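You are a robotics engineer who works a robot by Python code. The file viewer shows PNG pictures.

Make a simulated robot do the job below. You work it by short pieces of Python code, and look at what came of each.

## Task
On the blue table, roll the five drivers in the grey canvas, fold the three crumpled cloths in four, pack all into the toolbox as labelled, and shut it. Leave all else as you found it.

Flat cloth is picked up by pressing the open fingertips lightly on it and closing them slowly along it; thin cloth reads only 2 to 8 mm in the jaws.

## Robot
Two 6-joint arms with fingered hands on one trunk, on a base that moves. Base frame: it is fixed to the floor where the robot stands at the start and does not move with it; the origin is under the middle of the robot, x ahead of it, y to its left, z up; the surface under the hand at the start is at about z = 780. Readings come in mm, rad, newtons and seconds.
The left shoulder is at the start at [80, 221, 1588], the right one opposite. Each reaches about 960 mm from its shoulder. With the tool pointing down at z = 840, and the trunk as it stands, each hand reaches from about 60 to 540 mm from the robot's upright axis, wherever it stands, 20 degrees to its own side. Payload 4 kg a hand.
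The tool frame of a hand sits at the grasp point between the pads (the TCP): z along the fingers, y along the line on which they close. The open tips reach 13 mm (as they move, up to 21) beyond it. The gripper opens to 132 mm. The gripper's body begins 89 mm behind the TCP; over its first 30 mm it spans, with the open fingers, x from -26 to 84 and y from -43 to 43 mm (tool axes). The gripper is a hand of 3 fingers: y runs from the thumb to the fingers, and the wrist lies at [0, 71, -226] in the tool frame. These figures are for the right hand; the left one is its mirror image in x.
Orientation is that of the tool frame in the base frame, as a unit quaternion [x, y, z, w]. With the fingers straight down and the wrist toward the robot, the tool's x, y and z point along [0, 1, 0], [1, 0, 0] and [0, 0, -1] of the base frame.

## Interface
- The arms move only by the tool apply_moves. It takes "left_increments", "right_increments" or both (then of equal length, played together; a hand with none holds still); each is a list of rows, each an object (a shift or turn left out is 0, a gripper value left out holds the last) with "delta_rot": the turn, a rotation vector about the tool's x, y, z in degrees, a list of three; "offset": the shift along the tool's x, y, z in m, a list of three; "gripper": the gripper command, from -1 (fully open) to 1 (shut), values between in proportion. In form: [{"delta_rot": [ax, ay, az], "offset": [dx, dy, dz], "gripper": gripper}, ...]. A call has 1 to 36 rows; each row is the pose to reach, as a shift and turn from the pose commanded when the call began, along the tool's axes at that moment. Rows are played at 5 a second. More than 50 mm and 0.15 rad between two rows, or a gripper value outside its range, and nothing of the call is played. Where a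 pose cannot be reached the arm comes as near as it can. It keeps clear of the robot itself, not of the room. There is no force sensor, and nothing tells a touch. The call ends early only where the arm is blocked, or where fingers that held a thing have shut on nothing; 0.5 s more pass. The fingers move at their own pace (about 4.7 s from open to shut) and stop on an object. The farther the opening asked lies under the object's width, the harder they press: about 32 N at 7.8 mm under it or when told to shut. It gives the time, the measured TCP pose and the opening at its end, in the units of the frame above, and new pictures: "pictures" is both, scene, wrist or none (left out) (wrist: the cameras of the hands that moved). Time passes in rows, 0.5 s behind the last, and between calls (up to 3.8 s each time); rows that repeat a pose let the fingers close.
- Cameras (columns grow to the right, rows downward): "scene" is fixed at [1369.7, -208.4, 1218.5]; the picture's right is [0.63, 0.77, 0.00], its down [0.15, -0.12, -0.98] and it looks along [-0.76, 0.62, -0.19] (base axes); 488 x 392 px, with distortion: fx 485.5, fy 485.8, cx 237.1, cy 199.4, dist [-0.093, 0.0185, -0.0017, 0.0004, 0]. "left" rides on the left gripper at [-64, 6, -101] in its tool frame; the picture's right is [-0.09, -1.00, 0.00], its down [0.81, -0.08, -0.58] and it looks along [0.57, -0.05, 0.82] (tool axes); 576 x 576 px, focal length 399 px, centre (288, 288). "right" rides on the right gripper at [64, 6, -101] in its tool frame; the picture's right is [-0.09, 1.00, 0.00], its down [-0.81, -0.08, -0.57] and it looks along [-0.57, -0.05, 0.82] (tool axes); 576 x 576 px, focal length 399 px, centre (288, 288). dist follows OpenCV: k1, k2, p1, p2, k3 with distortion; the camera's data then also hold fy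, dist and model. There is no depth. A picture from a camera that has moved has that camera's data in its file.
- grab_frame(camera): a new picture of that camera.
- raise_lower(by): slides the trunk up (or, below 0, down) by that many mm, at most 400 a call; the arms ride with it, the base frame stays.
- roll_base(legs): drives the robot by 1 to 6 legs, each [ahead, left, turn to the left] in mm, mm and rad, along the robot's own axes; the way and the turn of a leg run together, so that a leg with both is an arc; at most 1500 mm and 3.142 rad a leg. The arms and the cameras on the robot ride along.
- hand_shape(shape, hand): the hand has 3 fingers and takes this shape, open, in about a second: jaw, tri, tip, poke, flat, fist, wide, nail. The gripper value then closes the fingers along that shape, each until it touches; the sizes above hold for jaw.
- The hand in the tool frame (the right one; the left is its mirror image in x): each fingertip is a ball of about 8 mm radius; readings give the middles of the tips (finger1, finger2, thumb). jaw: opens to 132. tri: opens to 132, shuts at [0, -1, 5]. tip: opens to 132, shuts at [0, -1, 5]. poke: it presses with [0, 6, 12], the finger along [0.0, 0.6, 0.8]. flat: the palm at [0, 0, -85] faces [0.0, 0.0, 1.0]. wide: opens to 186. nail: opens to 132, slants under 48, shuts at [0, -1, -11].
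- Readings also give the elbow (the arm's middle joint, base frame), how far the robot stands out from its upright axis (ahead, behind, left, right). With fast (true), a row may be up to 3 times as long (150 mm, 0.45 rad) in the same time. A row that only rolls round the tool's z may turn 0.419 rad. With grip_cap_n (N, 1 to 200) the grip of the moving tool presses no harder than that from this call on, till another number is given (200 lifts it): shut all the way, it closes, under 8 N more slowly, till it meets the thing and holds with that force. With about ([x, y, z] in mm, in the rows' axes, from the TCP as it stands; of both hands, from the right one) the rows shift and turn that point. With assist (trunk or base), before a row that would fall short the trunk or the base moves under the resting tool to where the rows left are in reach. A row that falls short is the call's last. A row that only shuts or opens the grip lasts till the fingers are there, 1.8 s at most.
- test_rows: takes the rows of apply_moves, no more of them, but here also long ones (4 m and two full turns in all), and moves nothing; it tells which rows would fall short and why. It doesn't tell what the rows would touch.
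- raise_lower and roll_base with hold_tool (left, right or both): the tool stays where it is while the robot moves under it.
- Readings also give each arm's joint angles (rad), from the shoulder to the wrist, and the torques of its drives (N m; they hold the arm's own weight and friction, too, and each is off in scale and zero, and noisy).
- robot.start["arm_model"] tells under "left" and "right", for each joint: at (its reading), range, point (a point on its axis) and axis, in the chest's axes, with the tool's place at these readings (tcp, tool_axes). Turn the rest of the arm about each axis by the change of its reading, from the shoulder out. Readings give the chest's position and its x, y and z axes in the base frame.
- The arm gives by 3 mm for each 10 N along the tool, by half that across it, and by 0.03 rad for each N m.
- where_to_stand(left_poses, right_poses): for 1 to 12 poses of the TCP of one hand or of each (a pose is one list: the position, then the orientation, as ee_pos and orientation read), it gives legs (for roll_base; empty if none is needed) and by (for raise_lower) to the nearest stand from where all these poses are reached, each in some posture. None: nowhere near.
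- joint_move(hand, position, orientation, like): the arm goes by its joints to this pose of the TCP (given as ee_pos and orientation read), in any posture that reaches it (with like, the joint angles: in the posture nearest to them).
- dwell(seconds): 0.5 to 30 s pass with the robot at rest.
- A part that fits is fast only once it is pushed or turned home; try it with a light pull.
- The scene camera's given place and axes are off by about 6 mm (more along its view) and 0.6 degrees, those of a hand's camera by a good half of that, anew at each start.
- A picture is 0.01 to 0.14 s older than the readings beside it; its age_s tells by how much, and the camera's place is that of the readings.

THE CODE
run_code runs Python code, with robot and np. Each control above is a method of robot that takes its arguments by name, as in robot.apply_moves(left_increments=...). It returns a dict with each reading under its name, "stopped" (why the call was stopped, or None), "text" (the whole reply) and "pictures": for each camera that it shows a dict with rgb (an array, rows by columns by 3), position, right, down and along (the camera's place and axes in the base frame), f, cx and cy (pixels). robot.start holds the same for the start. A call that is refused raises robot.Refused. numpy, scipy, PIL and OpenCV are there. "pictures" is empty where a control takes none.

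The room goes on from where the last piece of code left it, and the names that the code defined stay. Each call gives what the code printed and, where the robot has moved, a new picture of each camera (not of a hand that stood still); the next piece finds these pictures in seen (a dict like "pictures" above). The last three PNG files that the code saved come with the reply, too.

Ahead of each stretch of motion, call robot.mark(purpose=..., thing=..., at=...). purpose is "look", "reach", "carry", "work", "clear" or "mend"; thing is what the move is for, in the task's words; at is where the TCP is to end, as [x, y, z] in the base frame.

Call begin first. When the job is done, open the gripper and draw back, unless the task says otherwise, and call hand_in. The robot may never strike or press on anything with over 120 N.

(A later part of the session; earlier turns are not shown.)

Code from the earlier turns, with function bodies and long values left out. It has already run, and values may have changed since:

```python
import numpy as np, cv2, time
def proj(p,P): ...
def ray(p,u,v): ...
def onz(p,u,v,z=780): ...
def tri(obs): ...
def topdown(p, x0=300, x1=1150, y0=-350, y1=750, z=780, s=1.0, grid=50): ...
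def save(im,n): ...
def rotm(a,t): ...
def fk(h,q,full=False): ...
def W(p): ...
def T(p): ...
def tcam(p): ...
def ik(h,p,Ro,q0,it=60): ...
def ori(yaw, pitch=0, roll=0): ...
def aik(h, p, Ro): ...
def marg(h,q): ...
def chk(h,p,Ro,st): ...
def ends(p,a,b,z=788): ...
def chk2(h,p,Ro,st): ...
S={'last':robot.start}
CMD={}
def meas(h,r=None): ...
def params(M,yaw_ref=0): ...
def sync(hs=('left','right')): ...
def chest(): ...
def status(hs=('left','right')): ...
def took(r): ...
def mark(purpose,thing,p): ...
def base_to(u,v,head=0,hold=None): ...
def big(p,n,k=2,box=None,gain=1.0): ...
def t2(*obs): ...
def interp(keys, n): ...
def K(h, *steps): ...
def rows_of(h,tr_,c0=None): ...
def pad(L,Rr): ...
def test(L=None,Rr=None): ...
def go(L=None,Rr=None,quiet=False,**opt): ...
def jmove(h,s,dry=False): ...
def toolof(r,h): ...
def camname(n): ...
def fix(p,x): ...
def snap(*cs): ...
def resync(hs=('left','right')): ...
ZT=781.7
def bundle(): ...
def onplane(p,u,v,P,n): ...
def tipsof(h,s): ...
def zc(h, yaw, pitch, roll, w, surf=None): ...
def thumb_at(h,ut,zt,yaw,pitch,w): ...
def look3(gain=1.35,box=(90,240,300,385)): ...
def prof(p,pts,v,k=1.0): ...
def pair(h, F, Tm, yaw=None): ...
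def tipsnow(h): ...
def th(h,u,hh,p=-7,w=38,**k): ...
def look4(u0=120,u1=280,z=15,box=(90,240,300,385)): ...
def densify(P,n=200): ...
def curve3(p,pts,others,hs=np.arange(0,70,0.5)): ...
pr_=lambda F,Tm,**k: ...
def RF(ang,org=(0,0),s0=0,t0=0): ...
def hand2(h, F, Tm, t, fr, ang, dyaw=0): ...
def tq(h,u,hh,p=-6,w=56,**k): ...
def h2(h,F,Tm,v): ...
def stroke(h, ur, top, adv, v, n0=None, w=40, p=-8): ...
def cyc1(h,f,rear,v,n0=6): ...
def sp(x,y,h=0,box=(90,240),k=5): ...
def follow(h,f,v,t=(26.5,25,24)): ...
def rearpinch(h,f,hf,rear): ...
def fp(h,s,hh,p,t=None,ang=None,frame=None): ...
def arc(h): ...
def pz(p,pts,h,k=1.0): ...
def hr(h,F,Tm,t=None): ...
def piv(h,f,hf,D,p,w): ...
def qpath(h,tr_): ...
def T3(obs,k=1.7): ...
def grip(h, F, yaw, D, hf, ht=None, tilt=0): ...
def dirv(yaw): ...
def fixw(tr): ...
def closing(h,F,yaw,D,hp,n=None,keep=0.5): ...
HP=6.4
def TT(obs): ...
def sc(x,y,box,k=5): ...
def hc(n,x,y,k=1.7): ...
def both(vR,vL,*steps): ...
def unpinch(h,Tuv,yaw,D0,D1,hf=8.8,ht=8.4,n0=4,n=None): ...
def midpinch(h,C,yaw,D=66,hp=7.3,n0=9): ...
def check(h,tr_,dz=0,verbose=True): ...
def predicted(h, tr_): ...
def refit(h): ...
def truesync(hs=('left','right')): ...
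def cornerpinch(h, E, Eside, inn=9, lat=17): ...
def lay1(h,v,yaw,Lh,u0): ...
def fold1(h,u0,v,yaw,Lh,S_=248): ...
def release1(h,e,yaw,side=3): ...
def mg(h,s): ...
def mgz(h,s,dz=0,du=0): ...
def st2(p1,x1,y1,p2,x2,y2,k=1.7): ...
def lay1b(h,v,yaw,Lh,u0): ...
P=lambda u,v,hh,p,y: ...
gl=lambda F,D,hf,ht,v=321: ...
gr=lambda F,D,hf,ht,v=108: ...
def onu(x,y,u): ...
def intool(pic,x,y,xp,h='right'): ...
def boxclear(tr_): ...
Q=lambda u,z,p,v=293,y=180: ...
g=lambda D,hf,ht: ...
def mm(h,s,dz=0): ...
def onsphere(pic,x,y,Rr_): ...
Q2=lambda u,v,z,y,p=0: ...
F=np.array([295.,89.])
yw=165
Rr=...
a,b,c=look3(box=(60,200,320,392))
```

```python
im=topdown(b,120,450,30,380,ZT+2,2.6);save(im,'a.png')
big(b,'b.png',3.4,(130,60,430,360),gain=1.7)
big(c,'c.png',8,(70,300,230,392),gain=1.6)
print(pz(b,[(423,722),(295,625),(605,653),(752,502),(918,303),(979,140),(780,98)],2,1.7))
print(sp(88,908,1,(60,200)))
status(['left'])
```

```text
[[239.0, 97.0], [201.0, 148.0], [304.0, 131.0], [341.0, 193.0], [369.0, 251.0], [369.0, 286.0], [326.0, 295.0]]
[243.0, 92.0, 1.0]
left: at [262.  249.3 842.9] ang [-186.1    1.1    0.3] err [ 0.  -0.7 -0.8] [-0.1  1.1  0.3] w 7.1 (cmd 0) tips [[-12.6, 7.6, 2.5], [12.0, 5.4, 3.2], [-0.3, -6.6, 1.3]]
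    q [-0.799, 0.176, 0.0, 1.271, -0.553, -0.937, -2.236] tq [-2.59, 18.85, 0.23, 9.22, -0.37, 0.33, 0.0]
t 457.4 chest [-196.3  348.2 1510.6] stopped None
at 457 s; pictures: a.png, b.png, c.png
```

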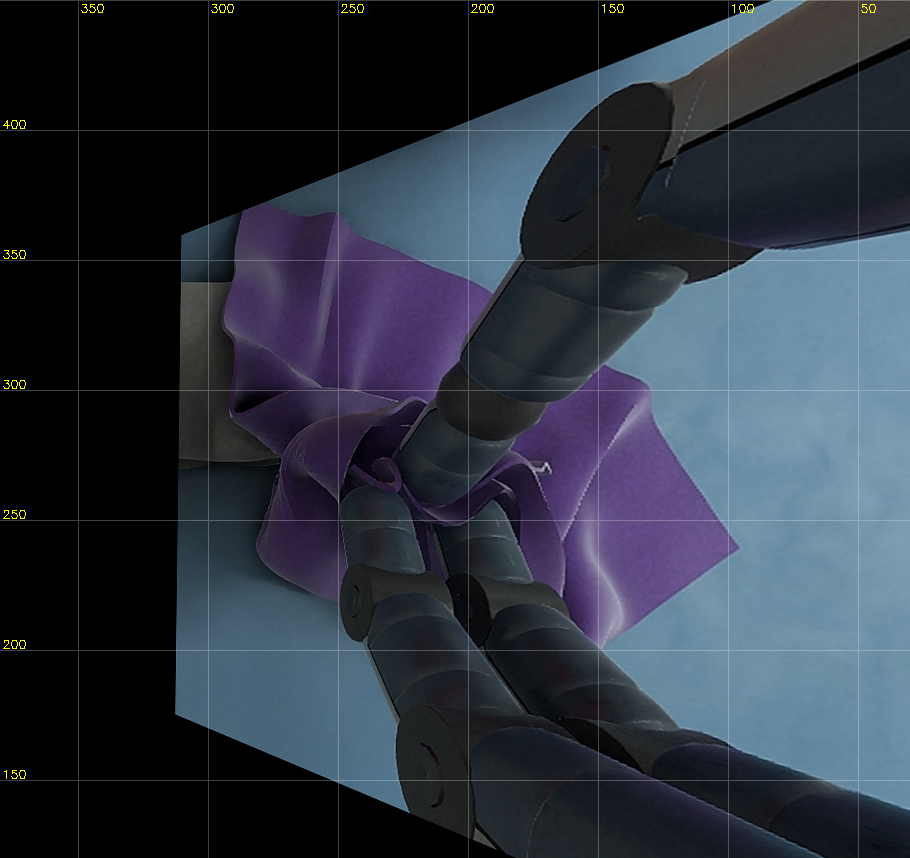

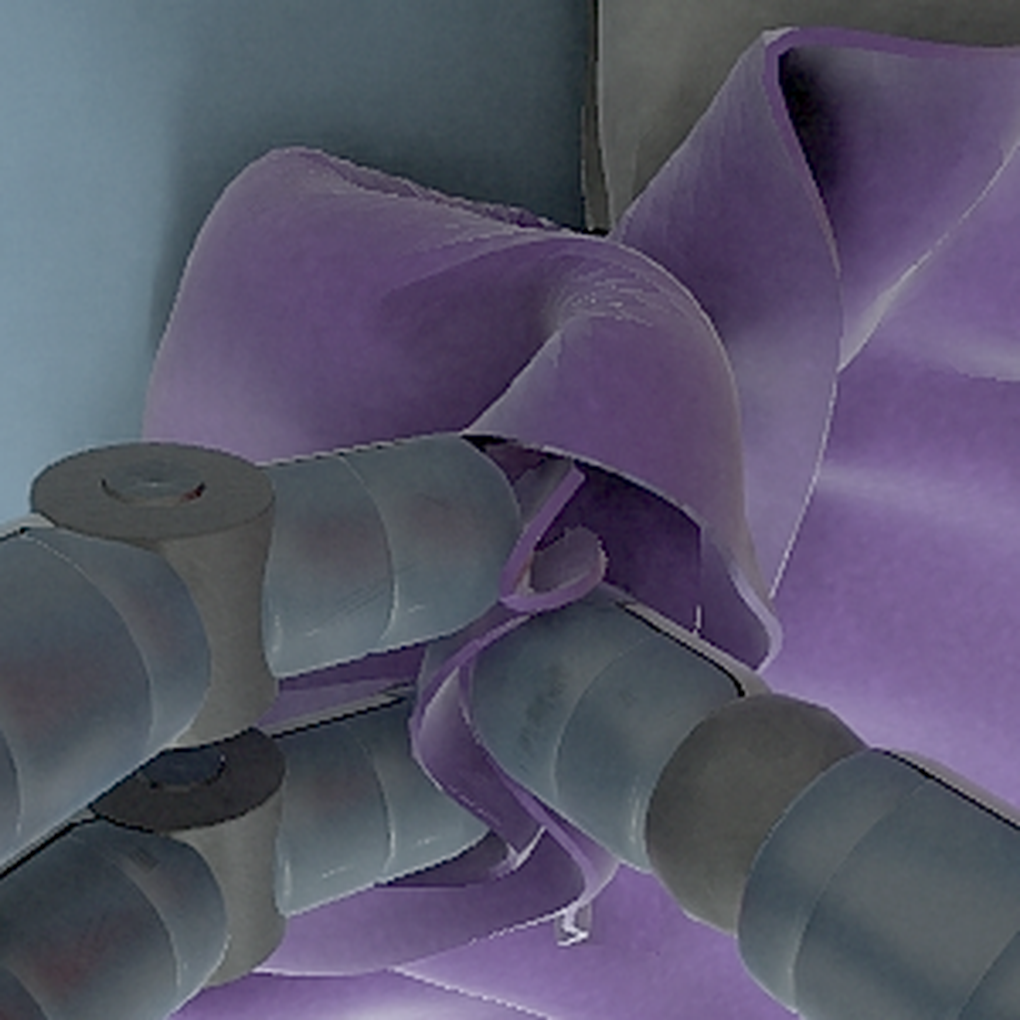

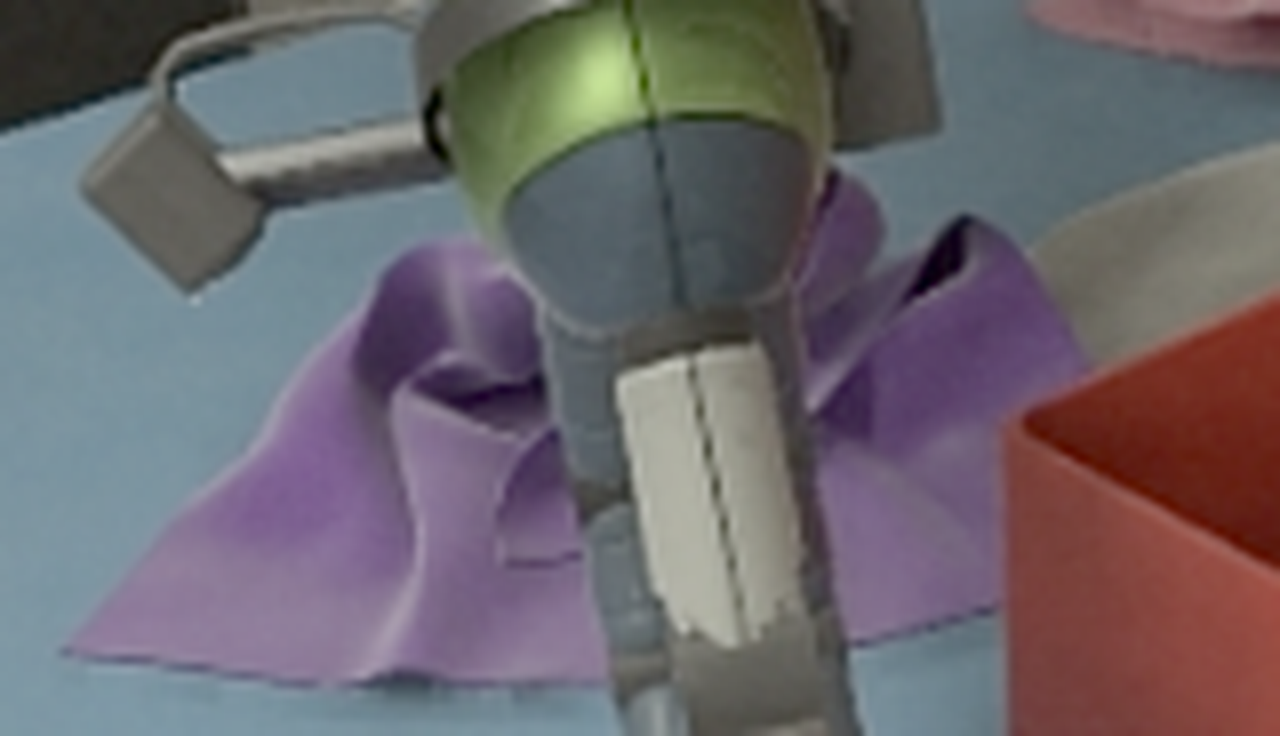

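```python
L=K('left',(6,dict(p=[176,288,ZT+34],yaw=-190)),(3,{}))
Rr=K('right',(5,dict(p=[340,108,ZT+80],yaw=136,pitch=4,w=40)),(4,grip('right',[230,150],122,62,62)))
mark('mend','purple cloth',Rr[-1][:3])
test(L,Rr)
r=go(L,Rr)
a,b,c=look3(box=(40,230,300,392))
```

```text
left: 9 rows, step 22 mm 0.016 rad, margin 0.74, dq 0.05, elbow v 552, bad []
right: 9 rows, step 29 mm 0.079 rad, margin 0.73, dq 0.10, elbow v 132, bad []
every row is in reach
left fingertips at the last pose, as now bent (base frame): [[577.0, 224.0, 811.0], [577.0, 200.0, 811.0], [590.0, 212.0, 813.0]]
right fingertips at the last pose, as now bent (base frame): [[647.0, 68.0, 844.0], [666.0, 83.0, 844.0], [686.0, 39.0, 844.0]]
left: 9 rows, step 22 mm 0.016 rad, margin 0.74, dq 0.05, elbow v 552, bad []
right: 9 rows, step 29 mm 0.079 rad, margin 0.73, dq 0.10, elbow v 132, bad []
left: at [176.5 287.2 813.6] ang [-189.7    1.     0.3] err [ 0.5 -0.8 -2.1] [0.3 1.  0.3] w 7.1 (cmd 0) tips [[-12.6, 7.6, 2.5], [12.0, 5.4, 3.2], [-0.3, -6.6, 1.3]]
    q [-0.888, -0.047, 0.0, 1.447, -0.585, -0.913, -2.178] tq [-2.59, 13.06, 0.42, 8.96, -0.38, 0.24, -0.05]
right: at [246.5 124.5 848.8] ang [122.2  -0.2   0.4] err [0.2 0.5 0.7] [ 0.2  0.3 -0.4] w 44.5 (cmd 46) tips [[12.2, 30.8, 4.8], [-11.8, 30.1, 4.8], [0.0, -32.3, 3.9]]
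    q [-0.164, -0.119, 0.0, 1.63, -0.66, -1.274, -1.847] tq [0.36, 4.87, -0.43, 5.78, -0.18, -0.23, 0.0]
t 459.6 chest [-197.5  348.6 1510.7] stopped None
at 460 s; pictures: scene, right, left, a.png, b.png, c.png
```

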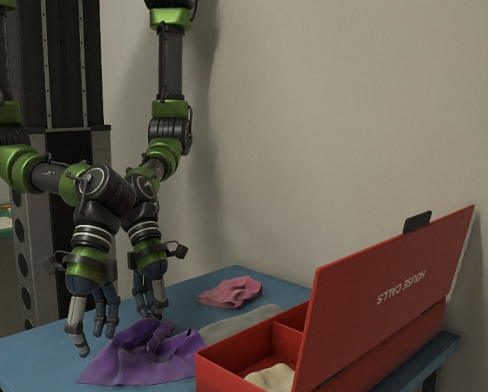

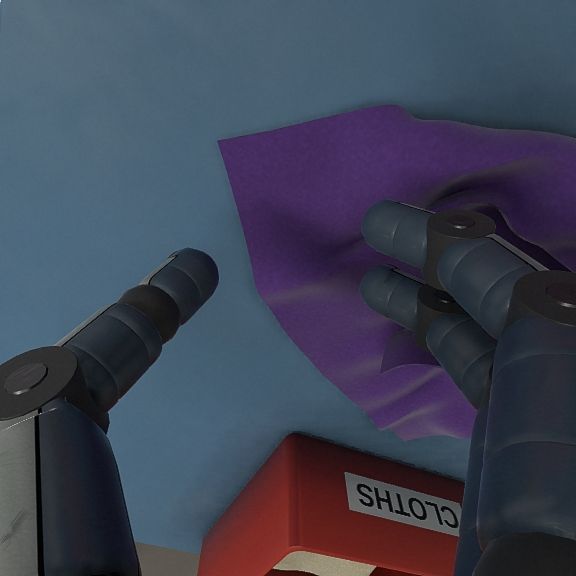

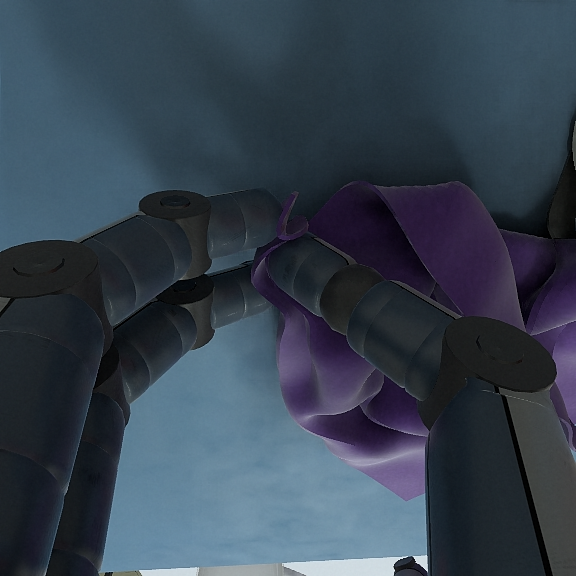

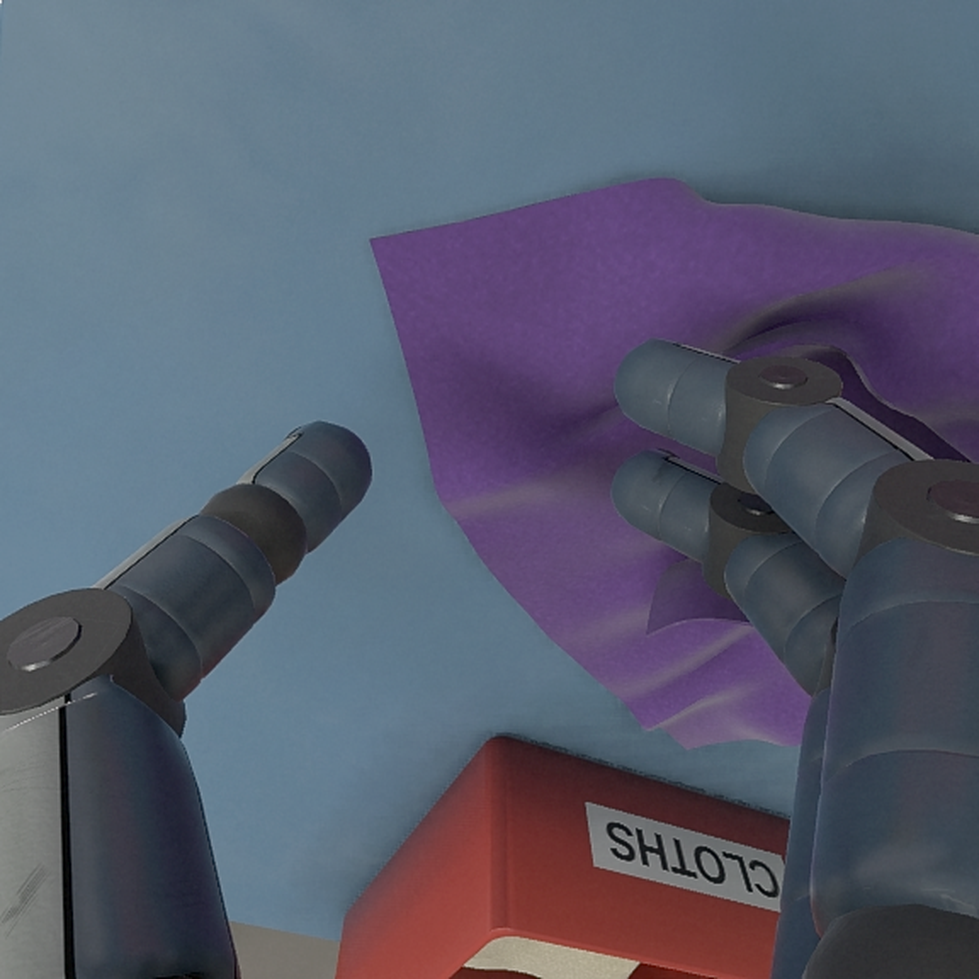

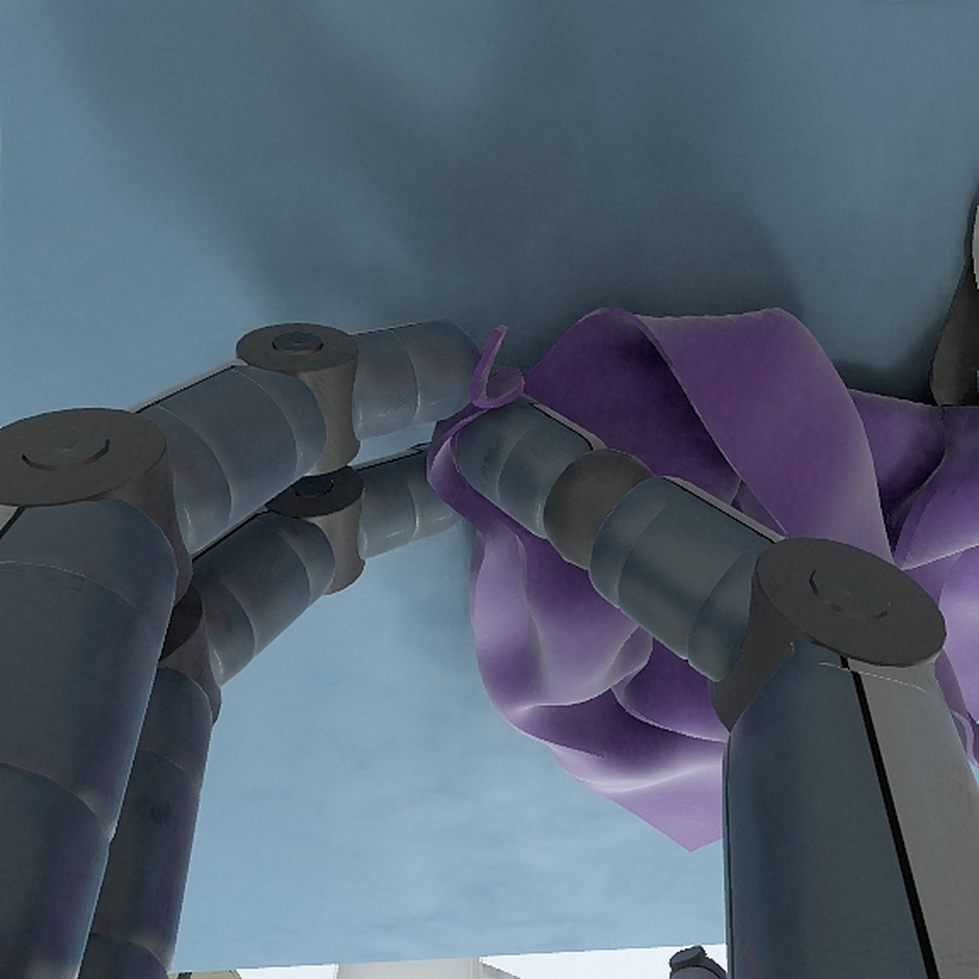

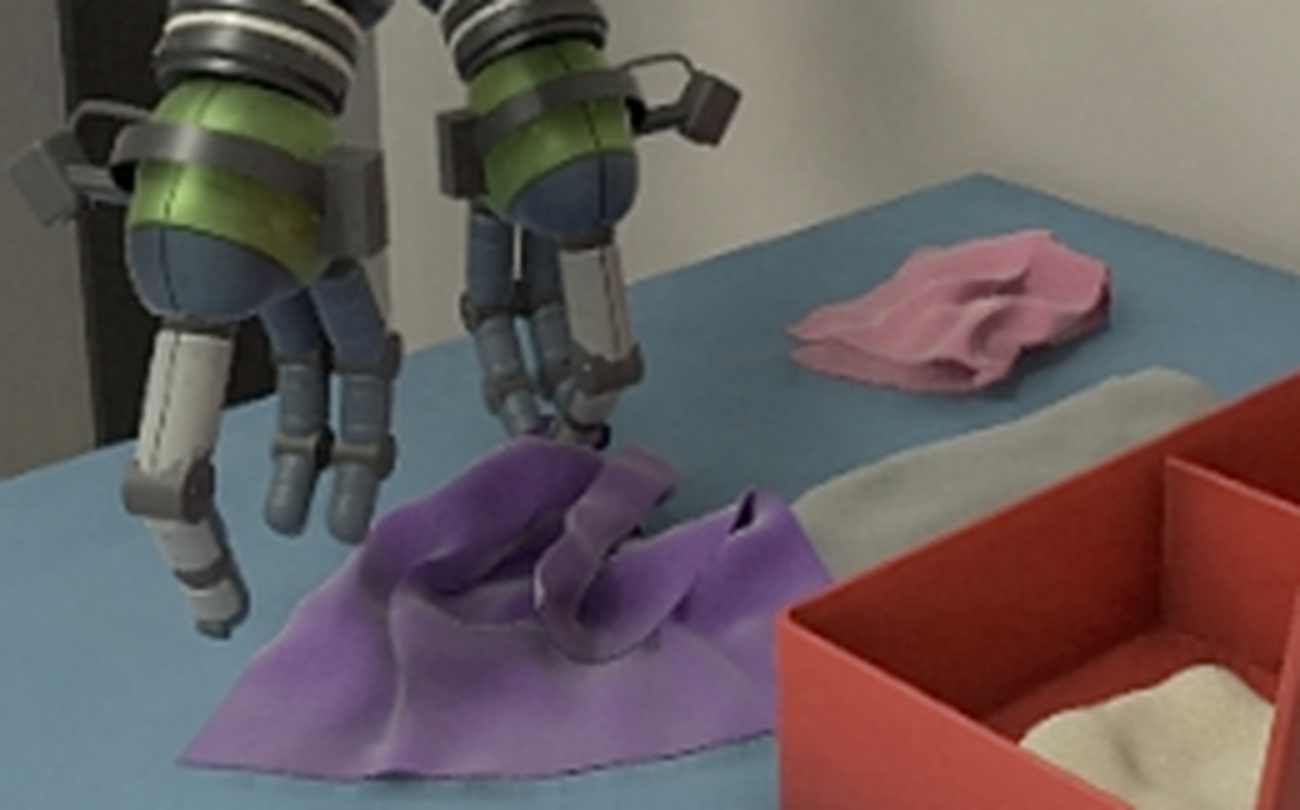

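```python
big(b,'b.png',4.2,(210,150,450,390),gain=1.9)
im=topdown(a,140,440,40,340,ZT+2,3);save(np.clip(im*1.6,0,255).astype(np.uint8),'a.png')
big(c,'c.png',9,(70,300,215,392),gain=1.7)
print(pz(a,[(371,239),(665,179),(440,497),(612,690),(686,748),(798,744)],1.5,1.7))
print(pz(a,[(648,632)],4,1.7))
```

```text
[[238.0, 88.0], [195.0, 144.0], [300.0, 135.0], [354.0, 231.0], [372.0, 280.0], [350.0, 320.0]]
[[320.0, 224.0]]
at 460 s; pictures: b.png, a.png, c.png
```

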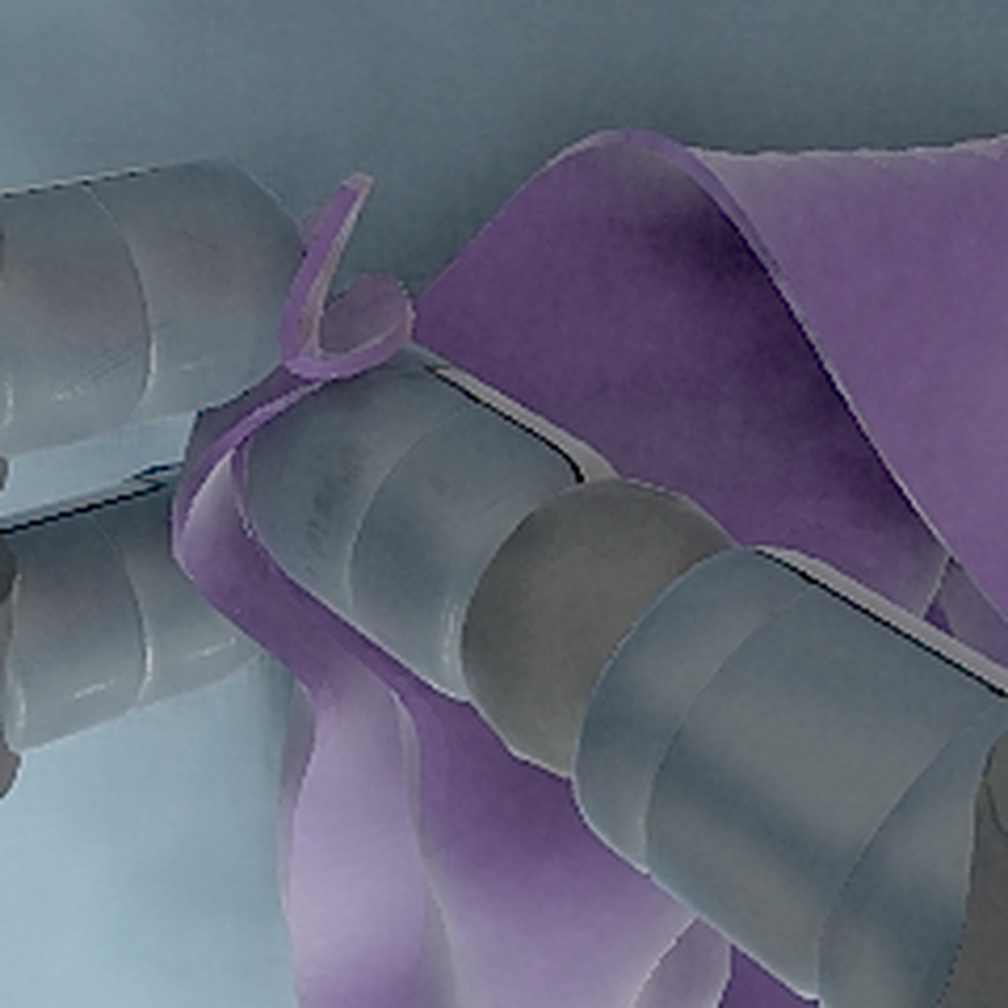

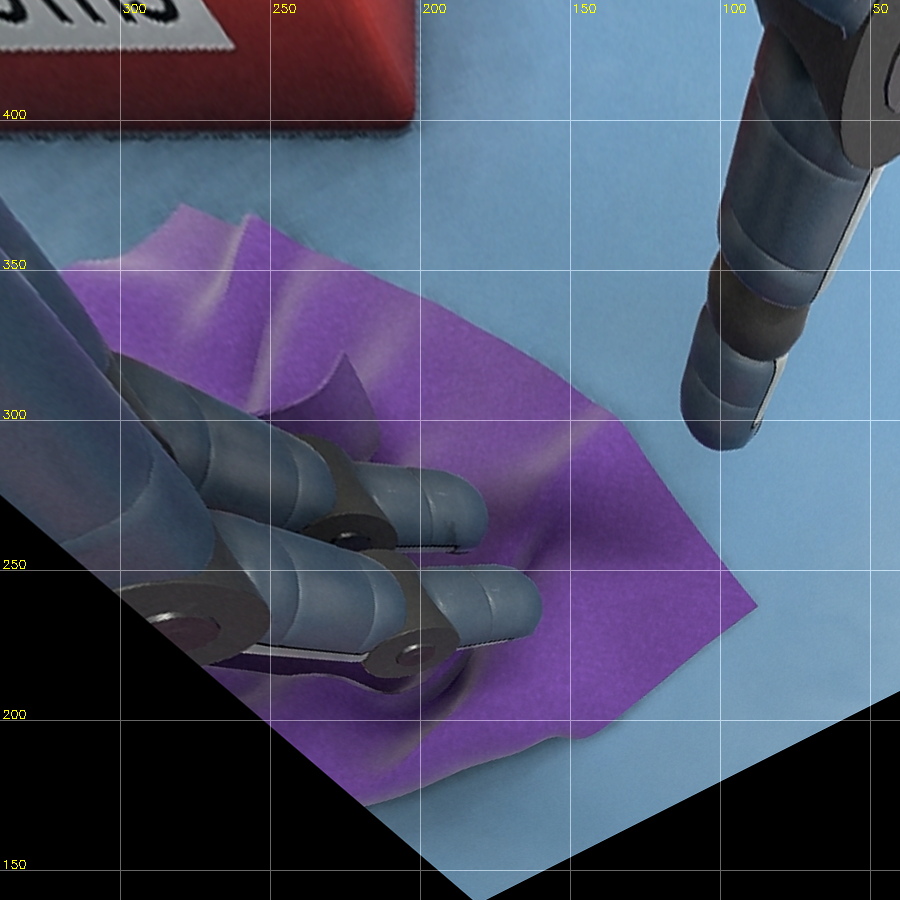

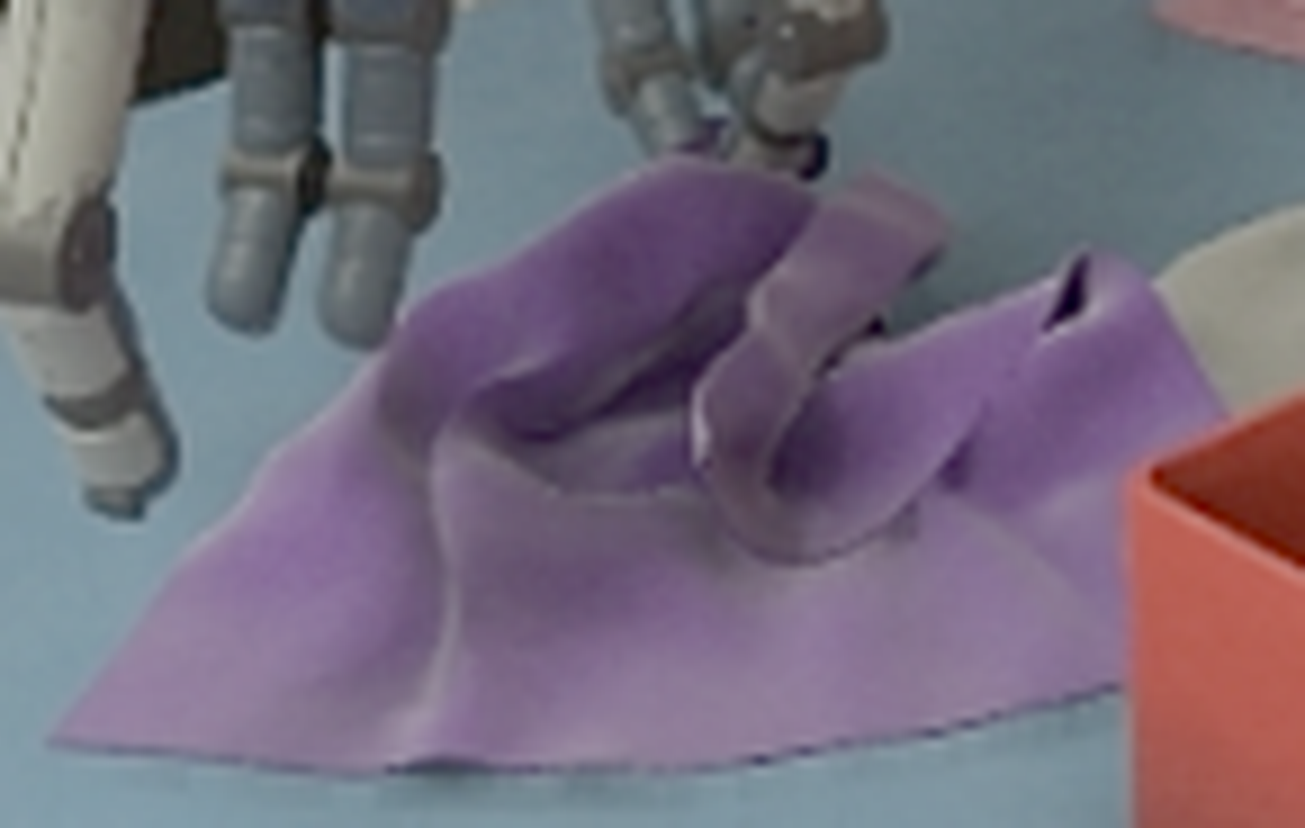

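```python
F,yw=cornerpinch('right',(238,90),(300,136),9,16); yw=yw+9-360; print(F,yw)
for y in range(120,-150,-20): print(y, mgz('right',[246,125,849,y,0,0],0))
for u,v in((250,130),(130,130),(130,150)):
    print(u,v,[(y,mgz('right',[u,v,z,y,p,0],0).min()) for y in(-165,-170,-175) for z,p in((793,0),(1020,0),(810,-29))])
```

```text
[235.7 108.2] -134.42696902148066
120 [1.7 1.1 1.  2.2 0.7 1.2]
100 [1.7 1.1 1.  2.2 0.5 1.5]
80 [1.7 1.2 1.1 2.2 0.3 1.8]
60 [1.7 1.2 1.1 2.3 0.1 2. ]
40 [ 1.8  1.3  1.   2.4 -0.   2.3]
20 [ 1.8  1.3  1.   2.6 -0.1  2.6]
0 [ 1.9  1.3  1.   2.9 -0.2  3. ]
-20 [ 1.8  1.3  1.   2.6 -0.1  2.7]
-40 [ 1.8  1.3  1.   2.5 -0.   2.3]
-60 [1.7 1.2 1.1 2.3 0.1 2. ]
-80 [1.7 1.2 1.1 2.2 0.3 1.8]
-100 [1.7 1.1 1.  2.2 0.5 1.5]
-120 [1.7 1.1 1.  2.2 0.7 1.2]
-140 [1.7 1.  0.9 2.3 0.9 0.9]
250 130 [(-165, np.float64(0.35)), (-165, np.float64(0.15)), (-165, np.float64(0.17)), (-170, np.float64(0.19)), (-170, np.float64(0.05)), (-170, np.float64(0.06)), (-175, np.float64(0.02)), (-175, np.float64(-0.05)), (-175, np.float64(-0.04))]
130 130 [(-165, np.float64(0.44)), (-165, np.float64(0.14)), (-165, np.float64(0.17)), (-170, np.float64(0.25)), (-170, np.float64(0.08)), (-170, np.float64(0.07)), (-175, np.float64(0.05)), (-175, np.float64(-0.04)), (-175, np.float64(-0.04))]
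130 150 [(-165, np.float64(0.27)), (-165, np.float64(0.1)), (-165, np.float64(0.11)), (-170, np.float64(0.07)), (-170, np.float64(-0.02)), (-170, np.float64(-0.0)), (-175, np.float64(-0.13)), (-175, np.float64(-0.13)), (-175, np.float64(-0.11))]
at 460 s; pictures: none, as the robot has not moved
```

```python
F,yw=cornerpinch('right',(238,90),(300,136),9,15); yw=yw+10-360
hov=grip('right',F,yw,60,34)
Rr=K('right',(3,dict(p=[262,112,860],yaw=72,pitch=8)),(3,dict(p=[275,108,864],yaw=4,pitch=20)),(3,dict(p=[270,112,860],yaw=-64,pitch=10)),(5,hov))
print(np.round(Rr,0)); check('right',Rr)
r=robot.test_rows(right_increments=rows_of('right',Rr));print(r['text'][:600])
print(S['last']['text'][:1500])
```

```text
[[250. 120. 852. 110.   2.   1.  46.]
 [256. 116. 856.  92.   5.   1.  46.]
 [262. 112. 860.  72.   8.   1.  46.]
 [267. 110. 862.  51.  13.   1.  46.]
 [273. 109. 863.  27.  18.   1.  46.]
 [275. 108. 864.   4.  20.   1.  46.]
 [274. 109. 863. -24.  18.   1.  46.]
 [272. 110. 862. -51.  14.   1.  46.]
 [270. 112. 860. -64.  10.   1.  46.]
 [267. 115. 855. -37.   7.   1.  45.]
 [264. 119. 846.  30.   5.   0.  45.]
 [261. 123. 835. 112.   2.  -0.  45.]
 [258. 127. 825. 185.   0.  -0.  44.]
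 [257. 129. 820. 227.  -1.  -1.  44.]]
right: 14 rows, step 12 mm 1.429 rad, margin -0.01, dq 4.62, elbow v 133, bad [(10, 4, -2.02)]
OUT OF REACH
right hand would fall short: row 9, 10, 11, 13, 14 (row 9: joint 5 at its end (1 is at the shoulder); short by 3.0 mm and 5.533 rad; another posture of the arm reaches the last pose; with assist the robot looks for a place from which the rows are in reach)
right fingertips at the last pose, as now bent (base frame): [[671.0, 31.0, 816.0], [653.0, 47.0, 816.0], [700.0, 89.0, 816.0]]
t: 459.6
left_ee_pos: [583.3, 212.0, 813.6]
left_orientation: [-0.686, 0.728, -0.003, 0.009]
left_gripper_width: 7.1
left_shape: jaw
left_fingertips: [[-12.6, 7.6, 2.5], [12.0, 5.4, 3.2], [-0.3, -6.6, 1.3]]
left_joint angles: [-0.888, -0.047, 0.0, 1.447, -0.585, -0.913, -2.178]
left_joint torques: [-2.59, 13.06, 0.42, 8.96, -0.38, 0.24, -0.05]
left_elbow: [272.0, 447.0, 1134.0]
right_ee_pos: [670.7, 58.0, 848.8]
right_orientation: [-0.33, 0.944, 0.004, -0.001]
right_gripper_width: 44.5
right_shape: jaw
right_fingertips: [[12.2, 30.8, 4.8], [-11.8, 30.1, 4.8], [0.0, -32.3, 3.9]]
right_joint angles: [-0.164, -0.119, 0.0, 1.63, -0.66, -1.274, -1.847]
right_joint torques: [0.36, 4.87, -0.43, 5.78, -0.18, -0.23, 0.0]
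right_elbow: [300.0, 20.0, 1134.0]
left joints allow a turn about the tool's z of: [0.524, -0.873]
right joints allow a turn about the tool's z of: [1.222, -0.873]
trunk travel left (down, up): [-763.0, 77.0]
robot x, y, heading: [201.5, 233.6, 0.113]
stands out: [490.0, 290.0, 320.0, 300.0]
chest position: [204.8, 232.0, 1510.7]
chest axes: [[0.9938, 0.1108, -0.0012], [-0.1108, 0.9938, 0.0004], [0.0013, -0.0003, 1.0]]
at 460 s; pictures: scene
```

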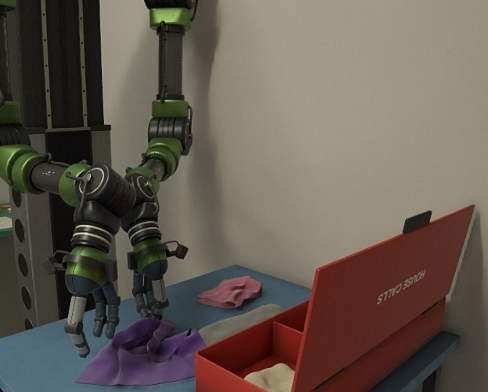

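```python
_grip0=grip
def grip(h,F,yaw,D,hf,ht=None,tilt=0):
    g=_grip0(h,F,yaw,D,hf,ht,tilt);g['yaw']+=360*round((yaw-g['yaw'])/360);return g
def gofast(L=None,Rr=None,**opt):
    L,Rr,n=pad(L,Rr);hs=[(h,x) for h,x in(('left',L),('right',Rr)) if x is not None]
    r=took(robot.apply_moves(**{h+'_increments':rows_of(h,x) for h,x in hs},fast=True,**opt))
    for h,x in hs: CMD[h]=x[-1].copy()
    if r['stopped']: print('STOPPED',r['stopped']);status([h for h,_ in hs]);raise RuntimeError('stopped')
    status([h for h,_ in hs]);return r
hov=grip('right',F,yw,60,36)
Rr=K('right',(3,dict(p=[262,112,860],yaw=76,pitch=8)),(3,dict(p=[275,108,864],yaw=10,pitch=20)),(3,dict(p=[270,112,860],yaw=-56,pitch=13)),(5,hov))
print(np.round(Rr,0)); check('right',Rr)
r=robot.test_rows(right_increments=rows_of('right',Rr));print(r['text'][:600])
print([round(float(np.linalg.norm(x['delta_rot'])),0) for x in rows_of('right',Rr)])
```

```text
[[ 250.  120.  852.  111.    2.    1.   46.]
 [ 256.  116.  856.   94.    5.    1.   46.]
 [ 262.  112.  860.   76.    8.    1.   46.]
 [ 267.  110.  862.   56.   13.    1.   46.]
 [ 273.  109.  863.   33.   18.    1.   46.]
 [ 275.  108.  864.   10.   20.    1.   46.]
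 [ 274.  109.  863.  -13.   19.    1.   46.]
 [ 272.  110.  862.  -36.   16.    1.   46.]
 [ 270.  112.  860.  -56.   13.    1.   46.]
 [ 267.  115.  855.  -75.   10.    1.   45.]
 [ 264.  119.  846.  -94.    7.    0.   45.]
 [ 261.  123.  836. -112.    4.   -0.   45.]
 [ 258.  127.  827. -125.    1.   -0.   44.]
 [ 257.  129.  822. -133.   -1.   -1.   44.]]
right: 14 rows, step 12 mm 0.409 rad, margin 0.07, dq 0.34, elbow v 131, bad []
right hand would fall short: row 10, 11, 12, 13, 14 (row 10: joint 5 at its end (1 is at the shoulder); short by 4.0 mm and 5.358 rad; another posture of the arm reaches the last pose; with assist the robot looks for a place from which the rows are in reach)
right fingertips at the last pose, as now bent (base frame): [[671.0, 31.0, 818.0], [653.0, 47.0, 818.0], [700.0, 89.0, 818.0]]
[12.0, 28.0, 47.0, 67.0, 91.0, 113.0, 135.0, 158.0, 178.0, 163.0, 144.0, 126.0, 113.0, 105.0]
at 460 s; pictures: scene
```

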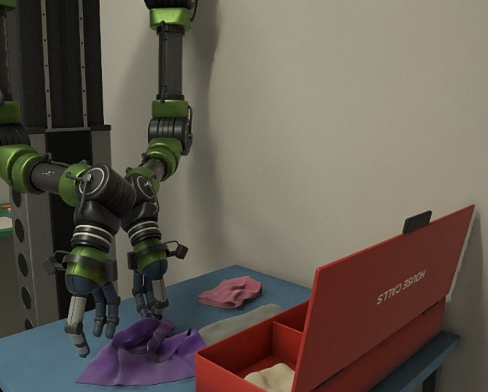

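```python
_rows0=rows_of
def rows_of(h,tr_,c0=None):
    out=_rows0(h,tr_,c0);prev=np.zeros(3)
    for o in out:
        v=np.array(o['delta_rot']);n=np.linalg.norm(v)
        if n>1:
            alt=v*(1-360/n)
            if np.linalg.norm(alt-prev)<np.linalg.norm(v-prev): v=alt
        o['delta_rot']=[float(x) for x in v];prev=v
    return out
rw=rows_of('right',Rr);print(np.round([x['delta_rot'] for x in rw],0))
r=robot.test_rows(right_increments=rw);print(r['text'][:400])
if r['text'].startswith('every row'):
    mark('mend','purple cloth',Rr[-1][:3])
    r=gofast(None,Rr)
    a,b,c=look3(box=(40,230,300,392))
```

```text
[[  1.  -2.  11.]
 [  2.  -5.  28.]
 [  1.  -9.  46.]
 [ -0. -14.  66.]
 [ -4. -20.  88.]
 [-10. -22. 111.]
 [-14. -20. 133.]
 [-17. -16. 156.]
 [-18. -11. 177.]
 [-17.  -8. 196.]
 [-14.  -4. 216.]
 [ -9.  -3. 233.]
 [ -4.  -3. 247.]
 [  0.  -4. 255.]]
every row is in reach
right fingertips at the last pose, as now bent (base frame): [[671.0, 31.0, 818.0], [653.0, 47.0, 818.0], [700.0, 89.0, 818.0]]
right: at [257.  129.3 822.2] ang [-133.4   -0.6   -0.8] err [0.3 0.3 0.1] [ 0.   0.  -0.1] w 43.4 (cmd 44) tips [[11.7, 29.7, 4.8], [-11.8, 30.1, 4.8], [-0.4, -31.3, 4.3]]
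    q [0.141, -0.105, 0.0, 1.539, 0.618, -1.084, 1.99] tq [0.44, 4.1, 0.02, 7.01, 0.49, 0.06, 0.01]
t 462.9 chest [-197.4  348.4 1510.7] stopped None
at 463 s; pictures: scene, right, a.png, b.png, c.png
```

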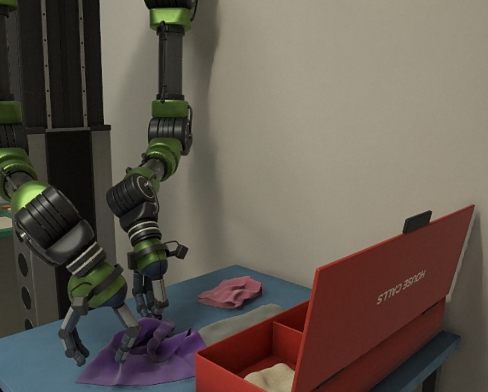

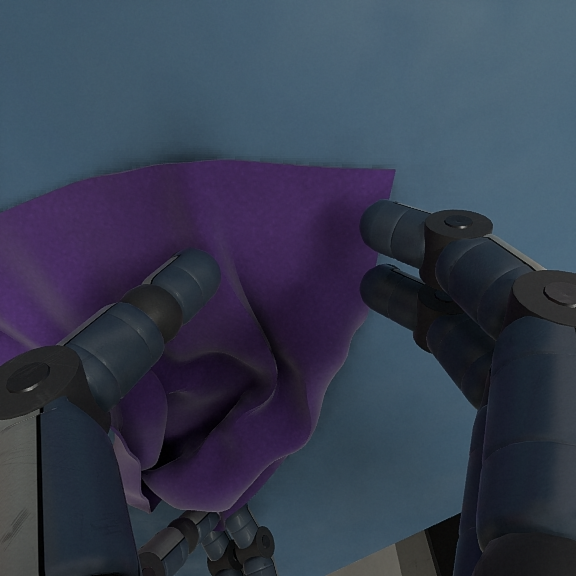

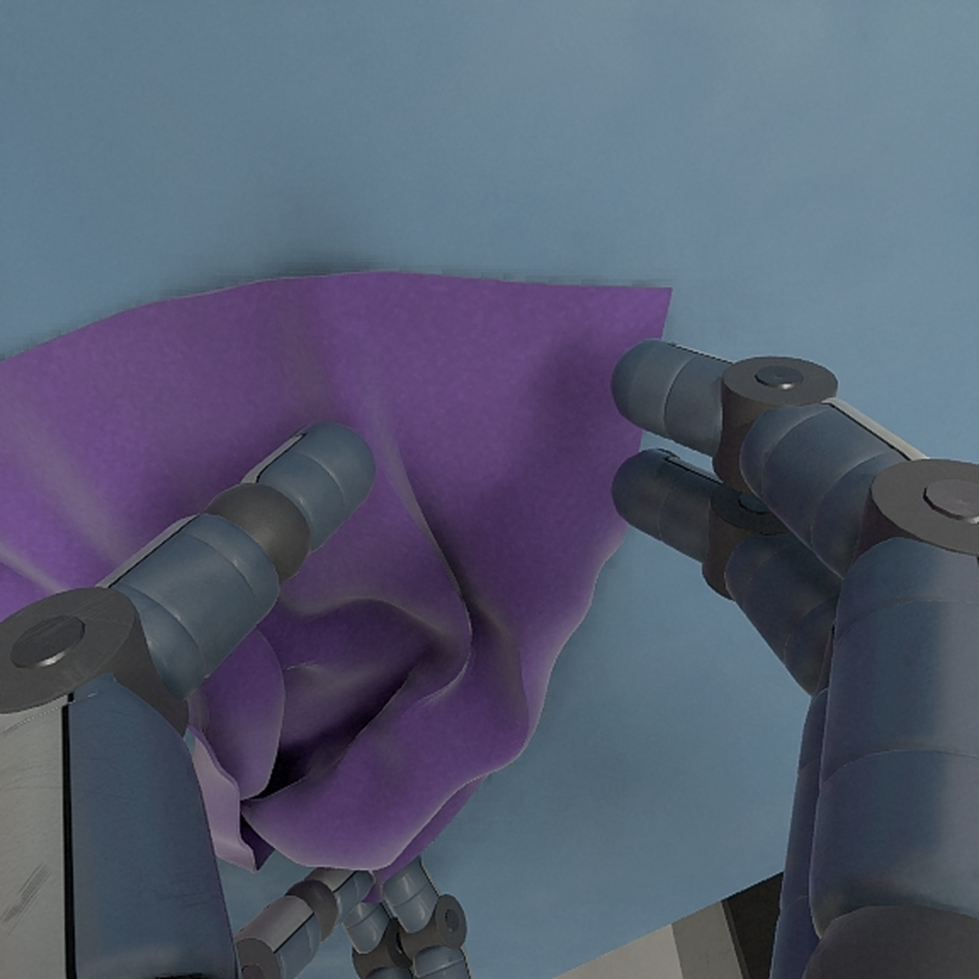

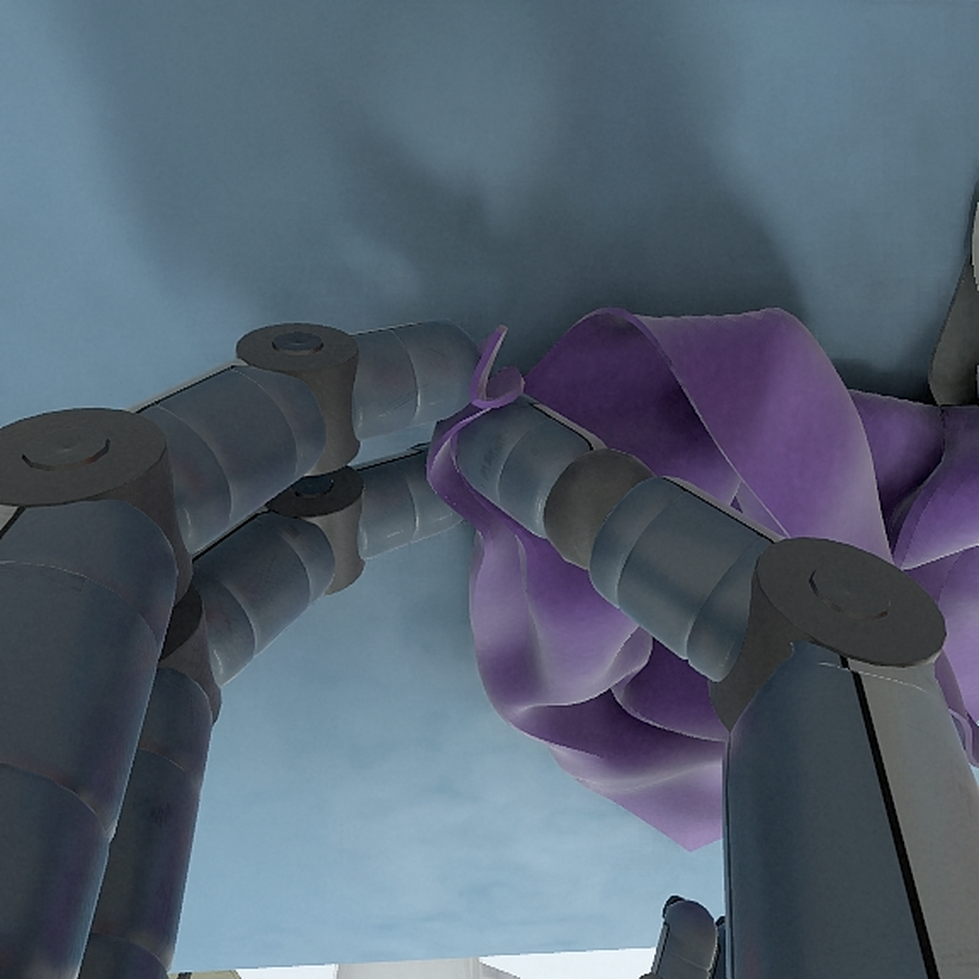

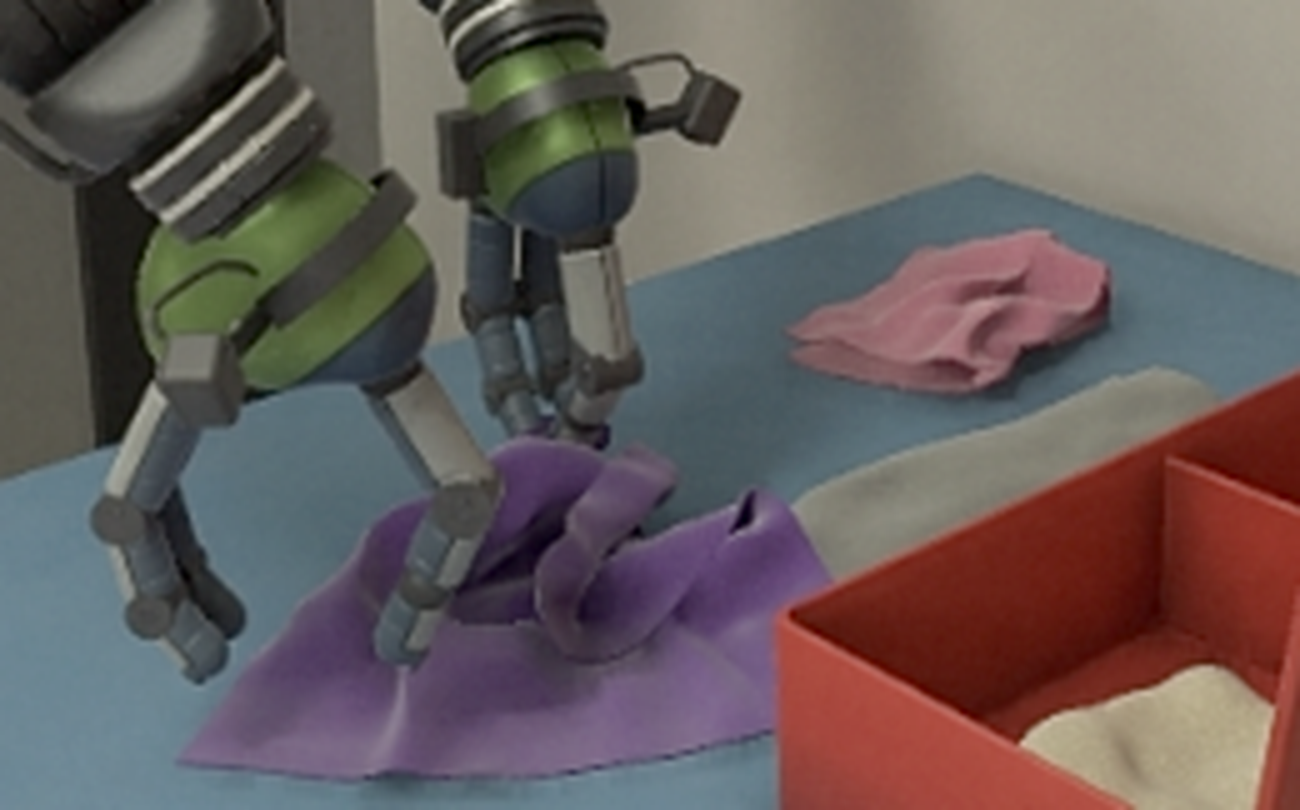

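```python
print(pz(a,[(671,288),(400,272),(280,277),(640,440),(625,535)],1.5,1.7))
print(TT([hc('right',671,288),sc(178,763,(40,230))]))
def showtips(pic,h,g,name='a.png',k=1.7,gain=1.6):
    M=ori(g['yaw'],g['pitch'],g['roll']);hw=g['w']/2+8;im=np.clip(cv2.resize(pic['rgb'],None,fx=k,fy=k,interpolation=cv2.INTER_CUBIC)*gain,0,255).astype(np.uint8)
    for t in([12,hw,5],[-12,hw,5],[0,-hw-1,4]):
        p=np.array(g['p'])+M@t;p[2]-=6;uv=proj(pic,p[None])[0]*k;cv2.circle(im,(int(uv[0]),int(uv[1])),6,(255,255,0),2);print(np.round(p-[0,0,ZT],1))
    save(im,name)
showtips(a,'right',grip('right',F,yw,60,HP,HP-0.5));print(HP)
```

```text
[[242.0, 89.0], [288.0, 124.0], [306.0, 141.0], [219.0, 118.0], [199.0, 141.0]]
([241.3, 88.9, -0.3], [0.4, 0.0])
[244.8  98.9   0.3]
[227.4 115.4   0.3]
[277.9 151.3  -0.2]
6.4
at 463 s; pictures: a.png
```

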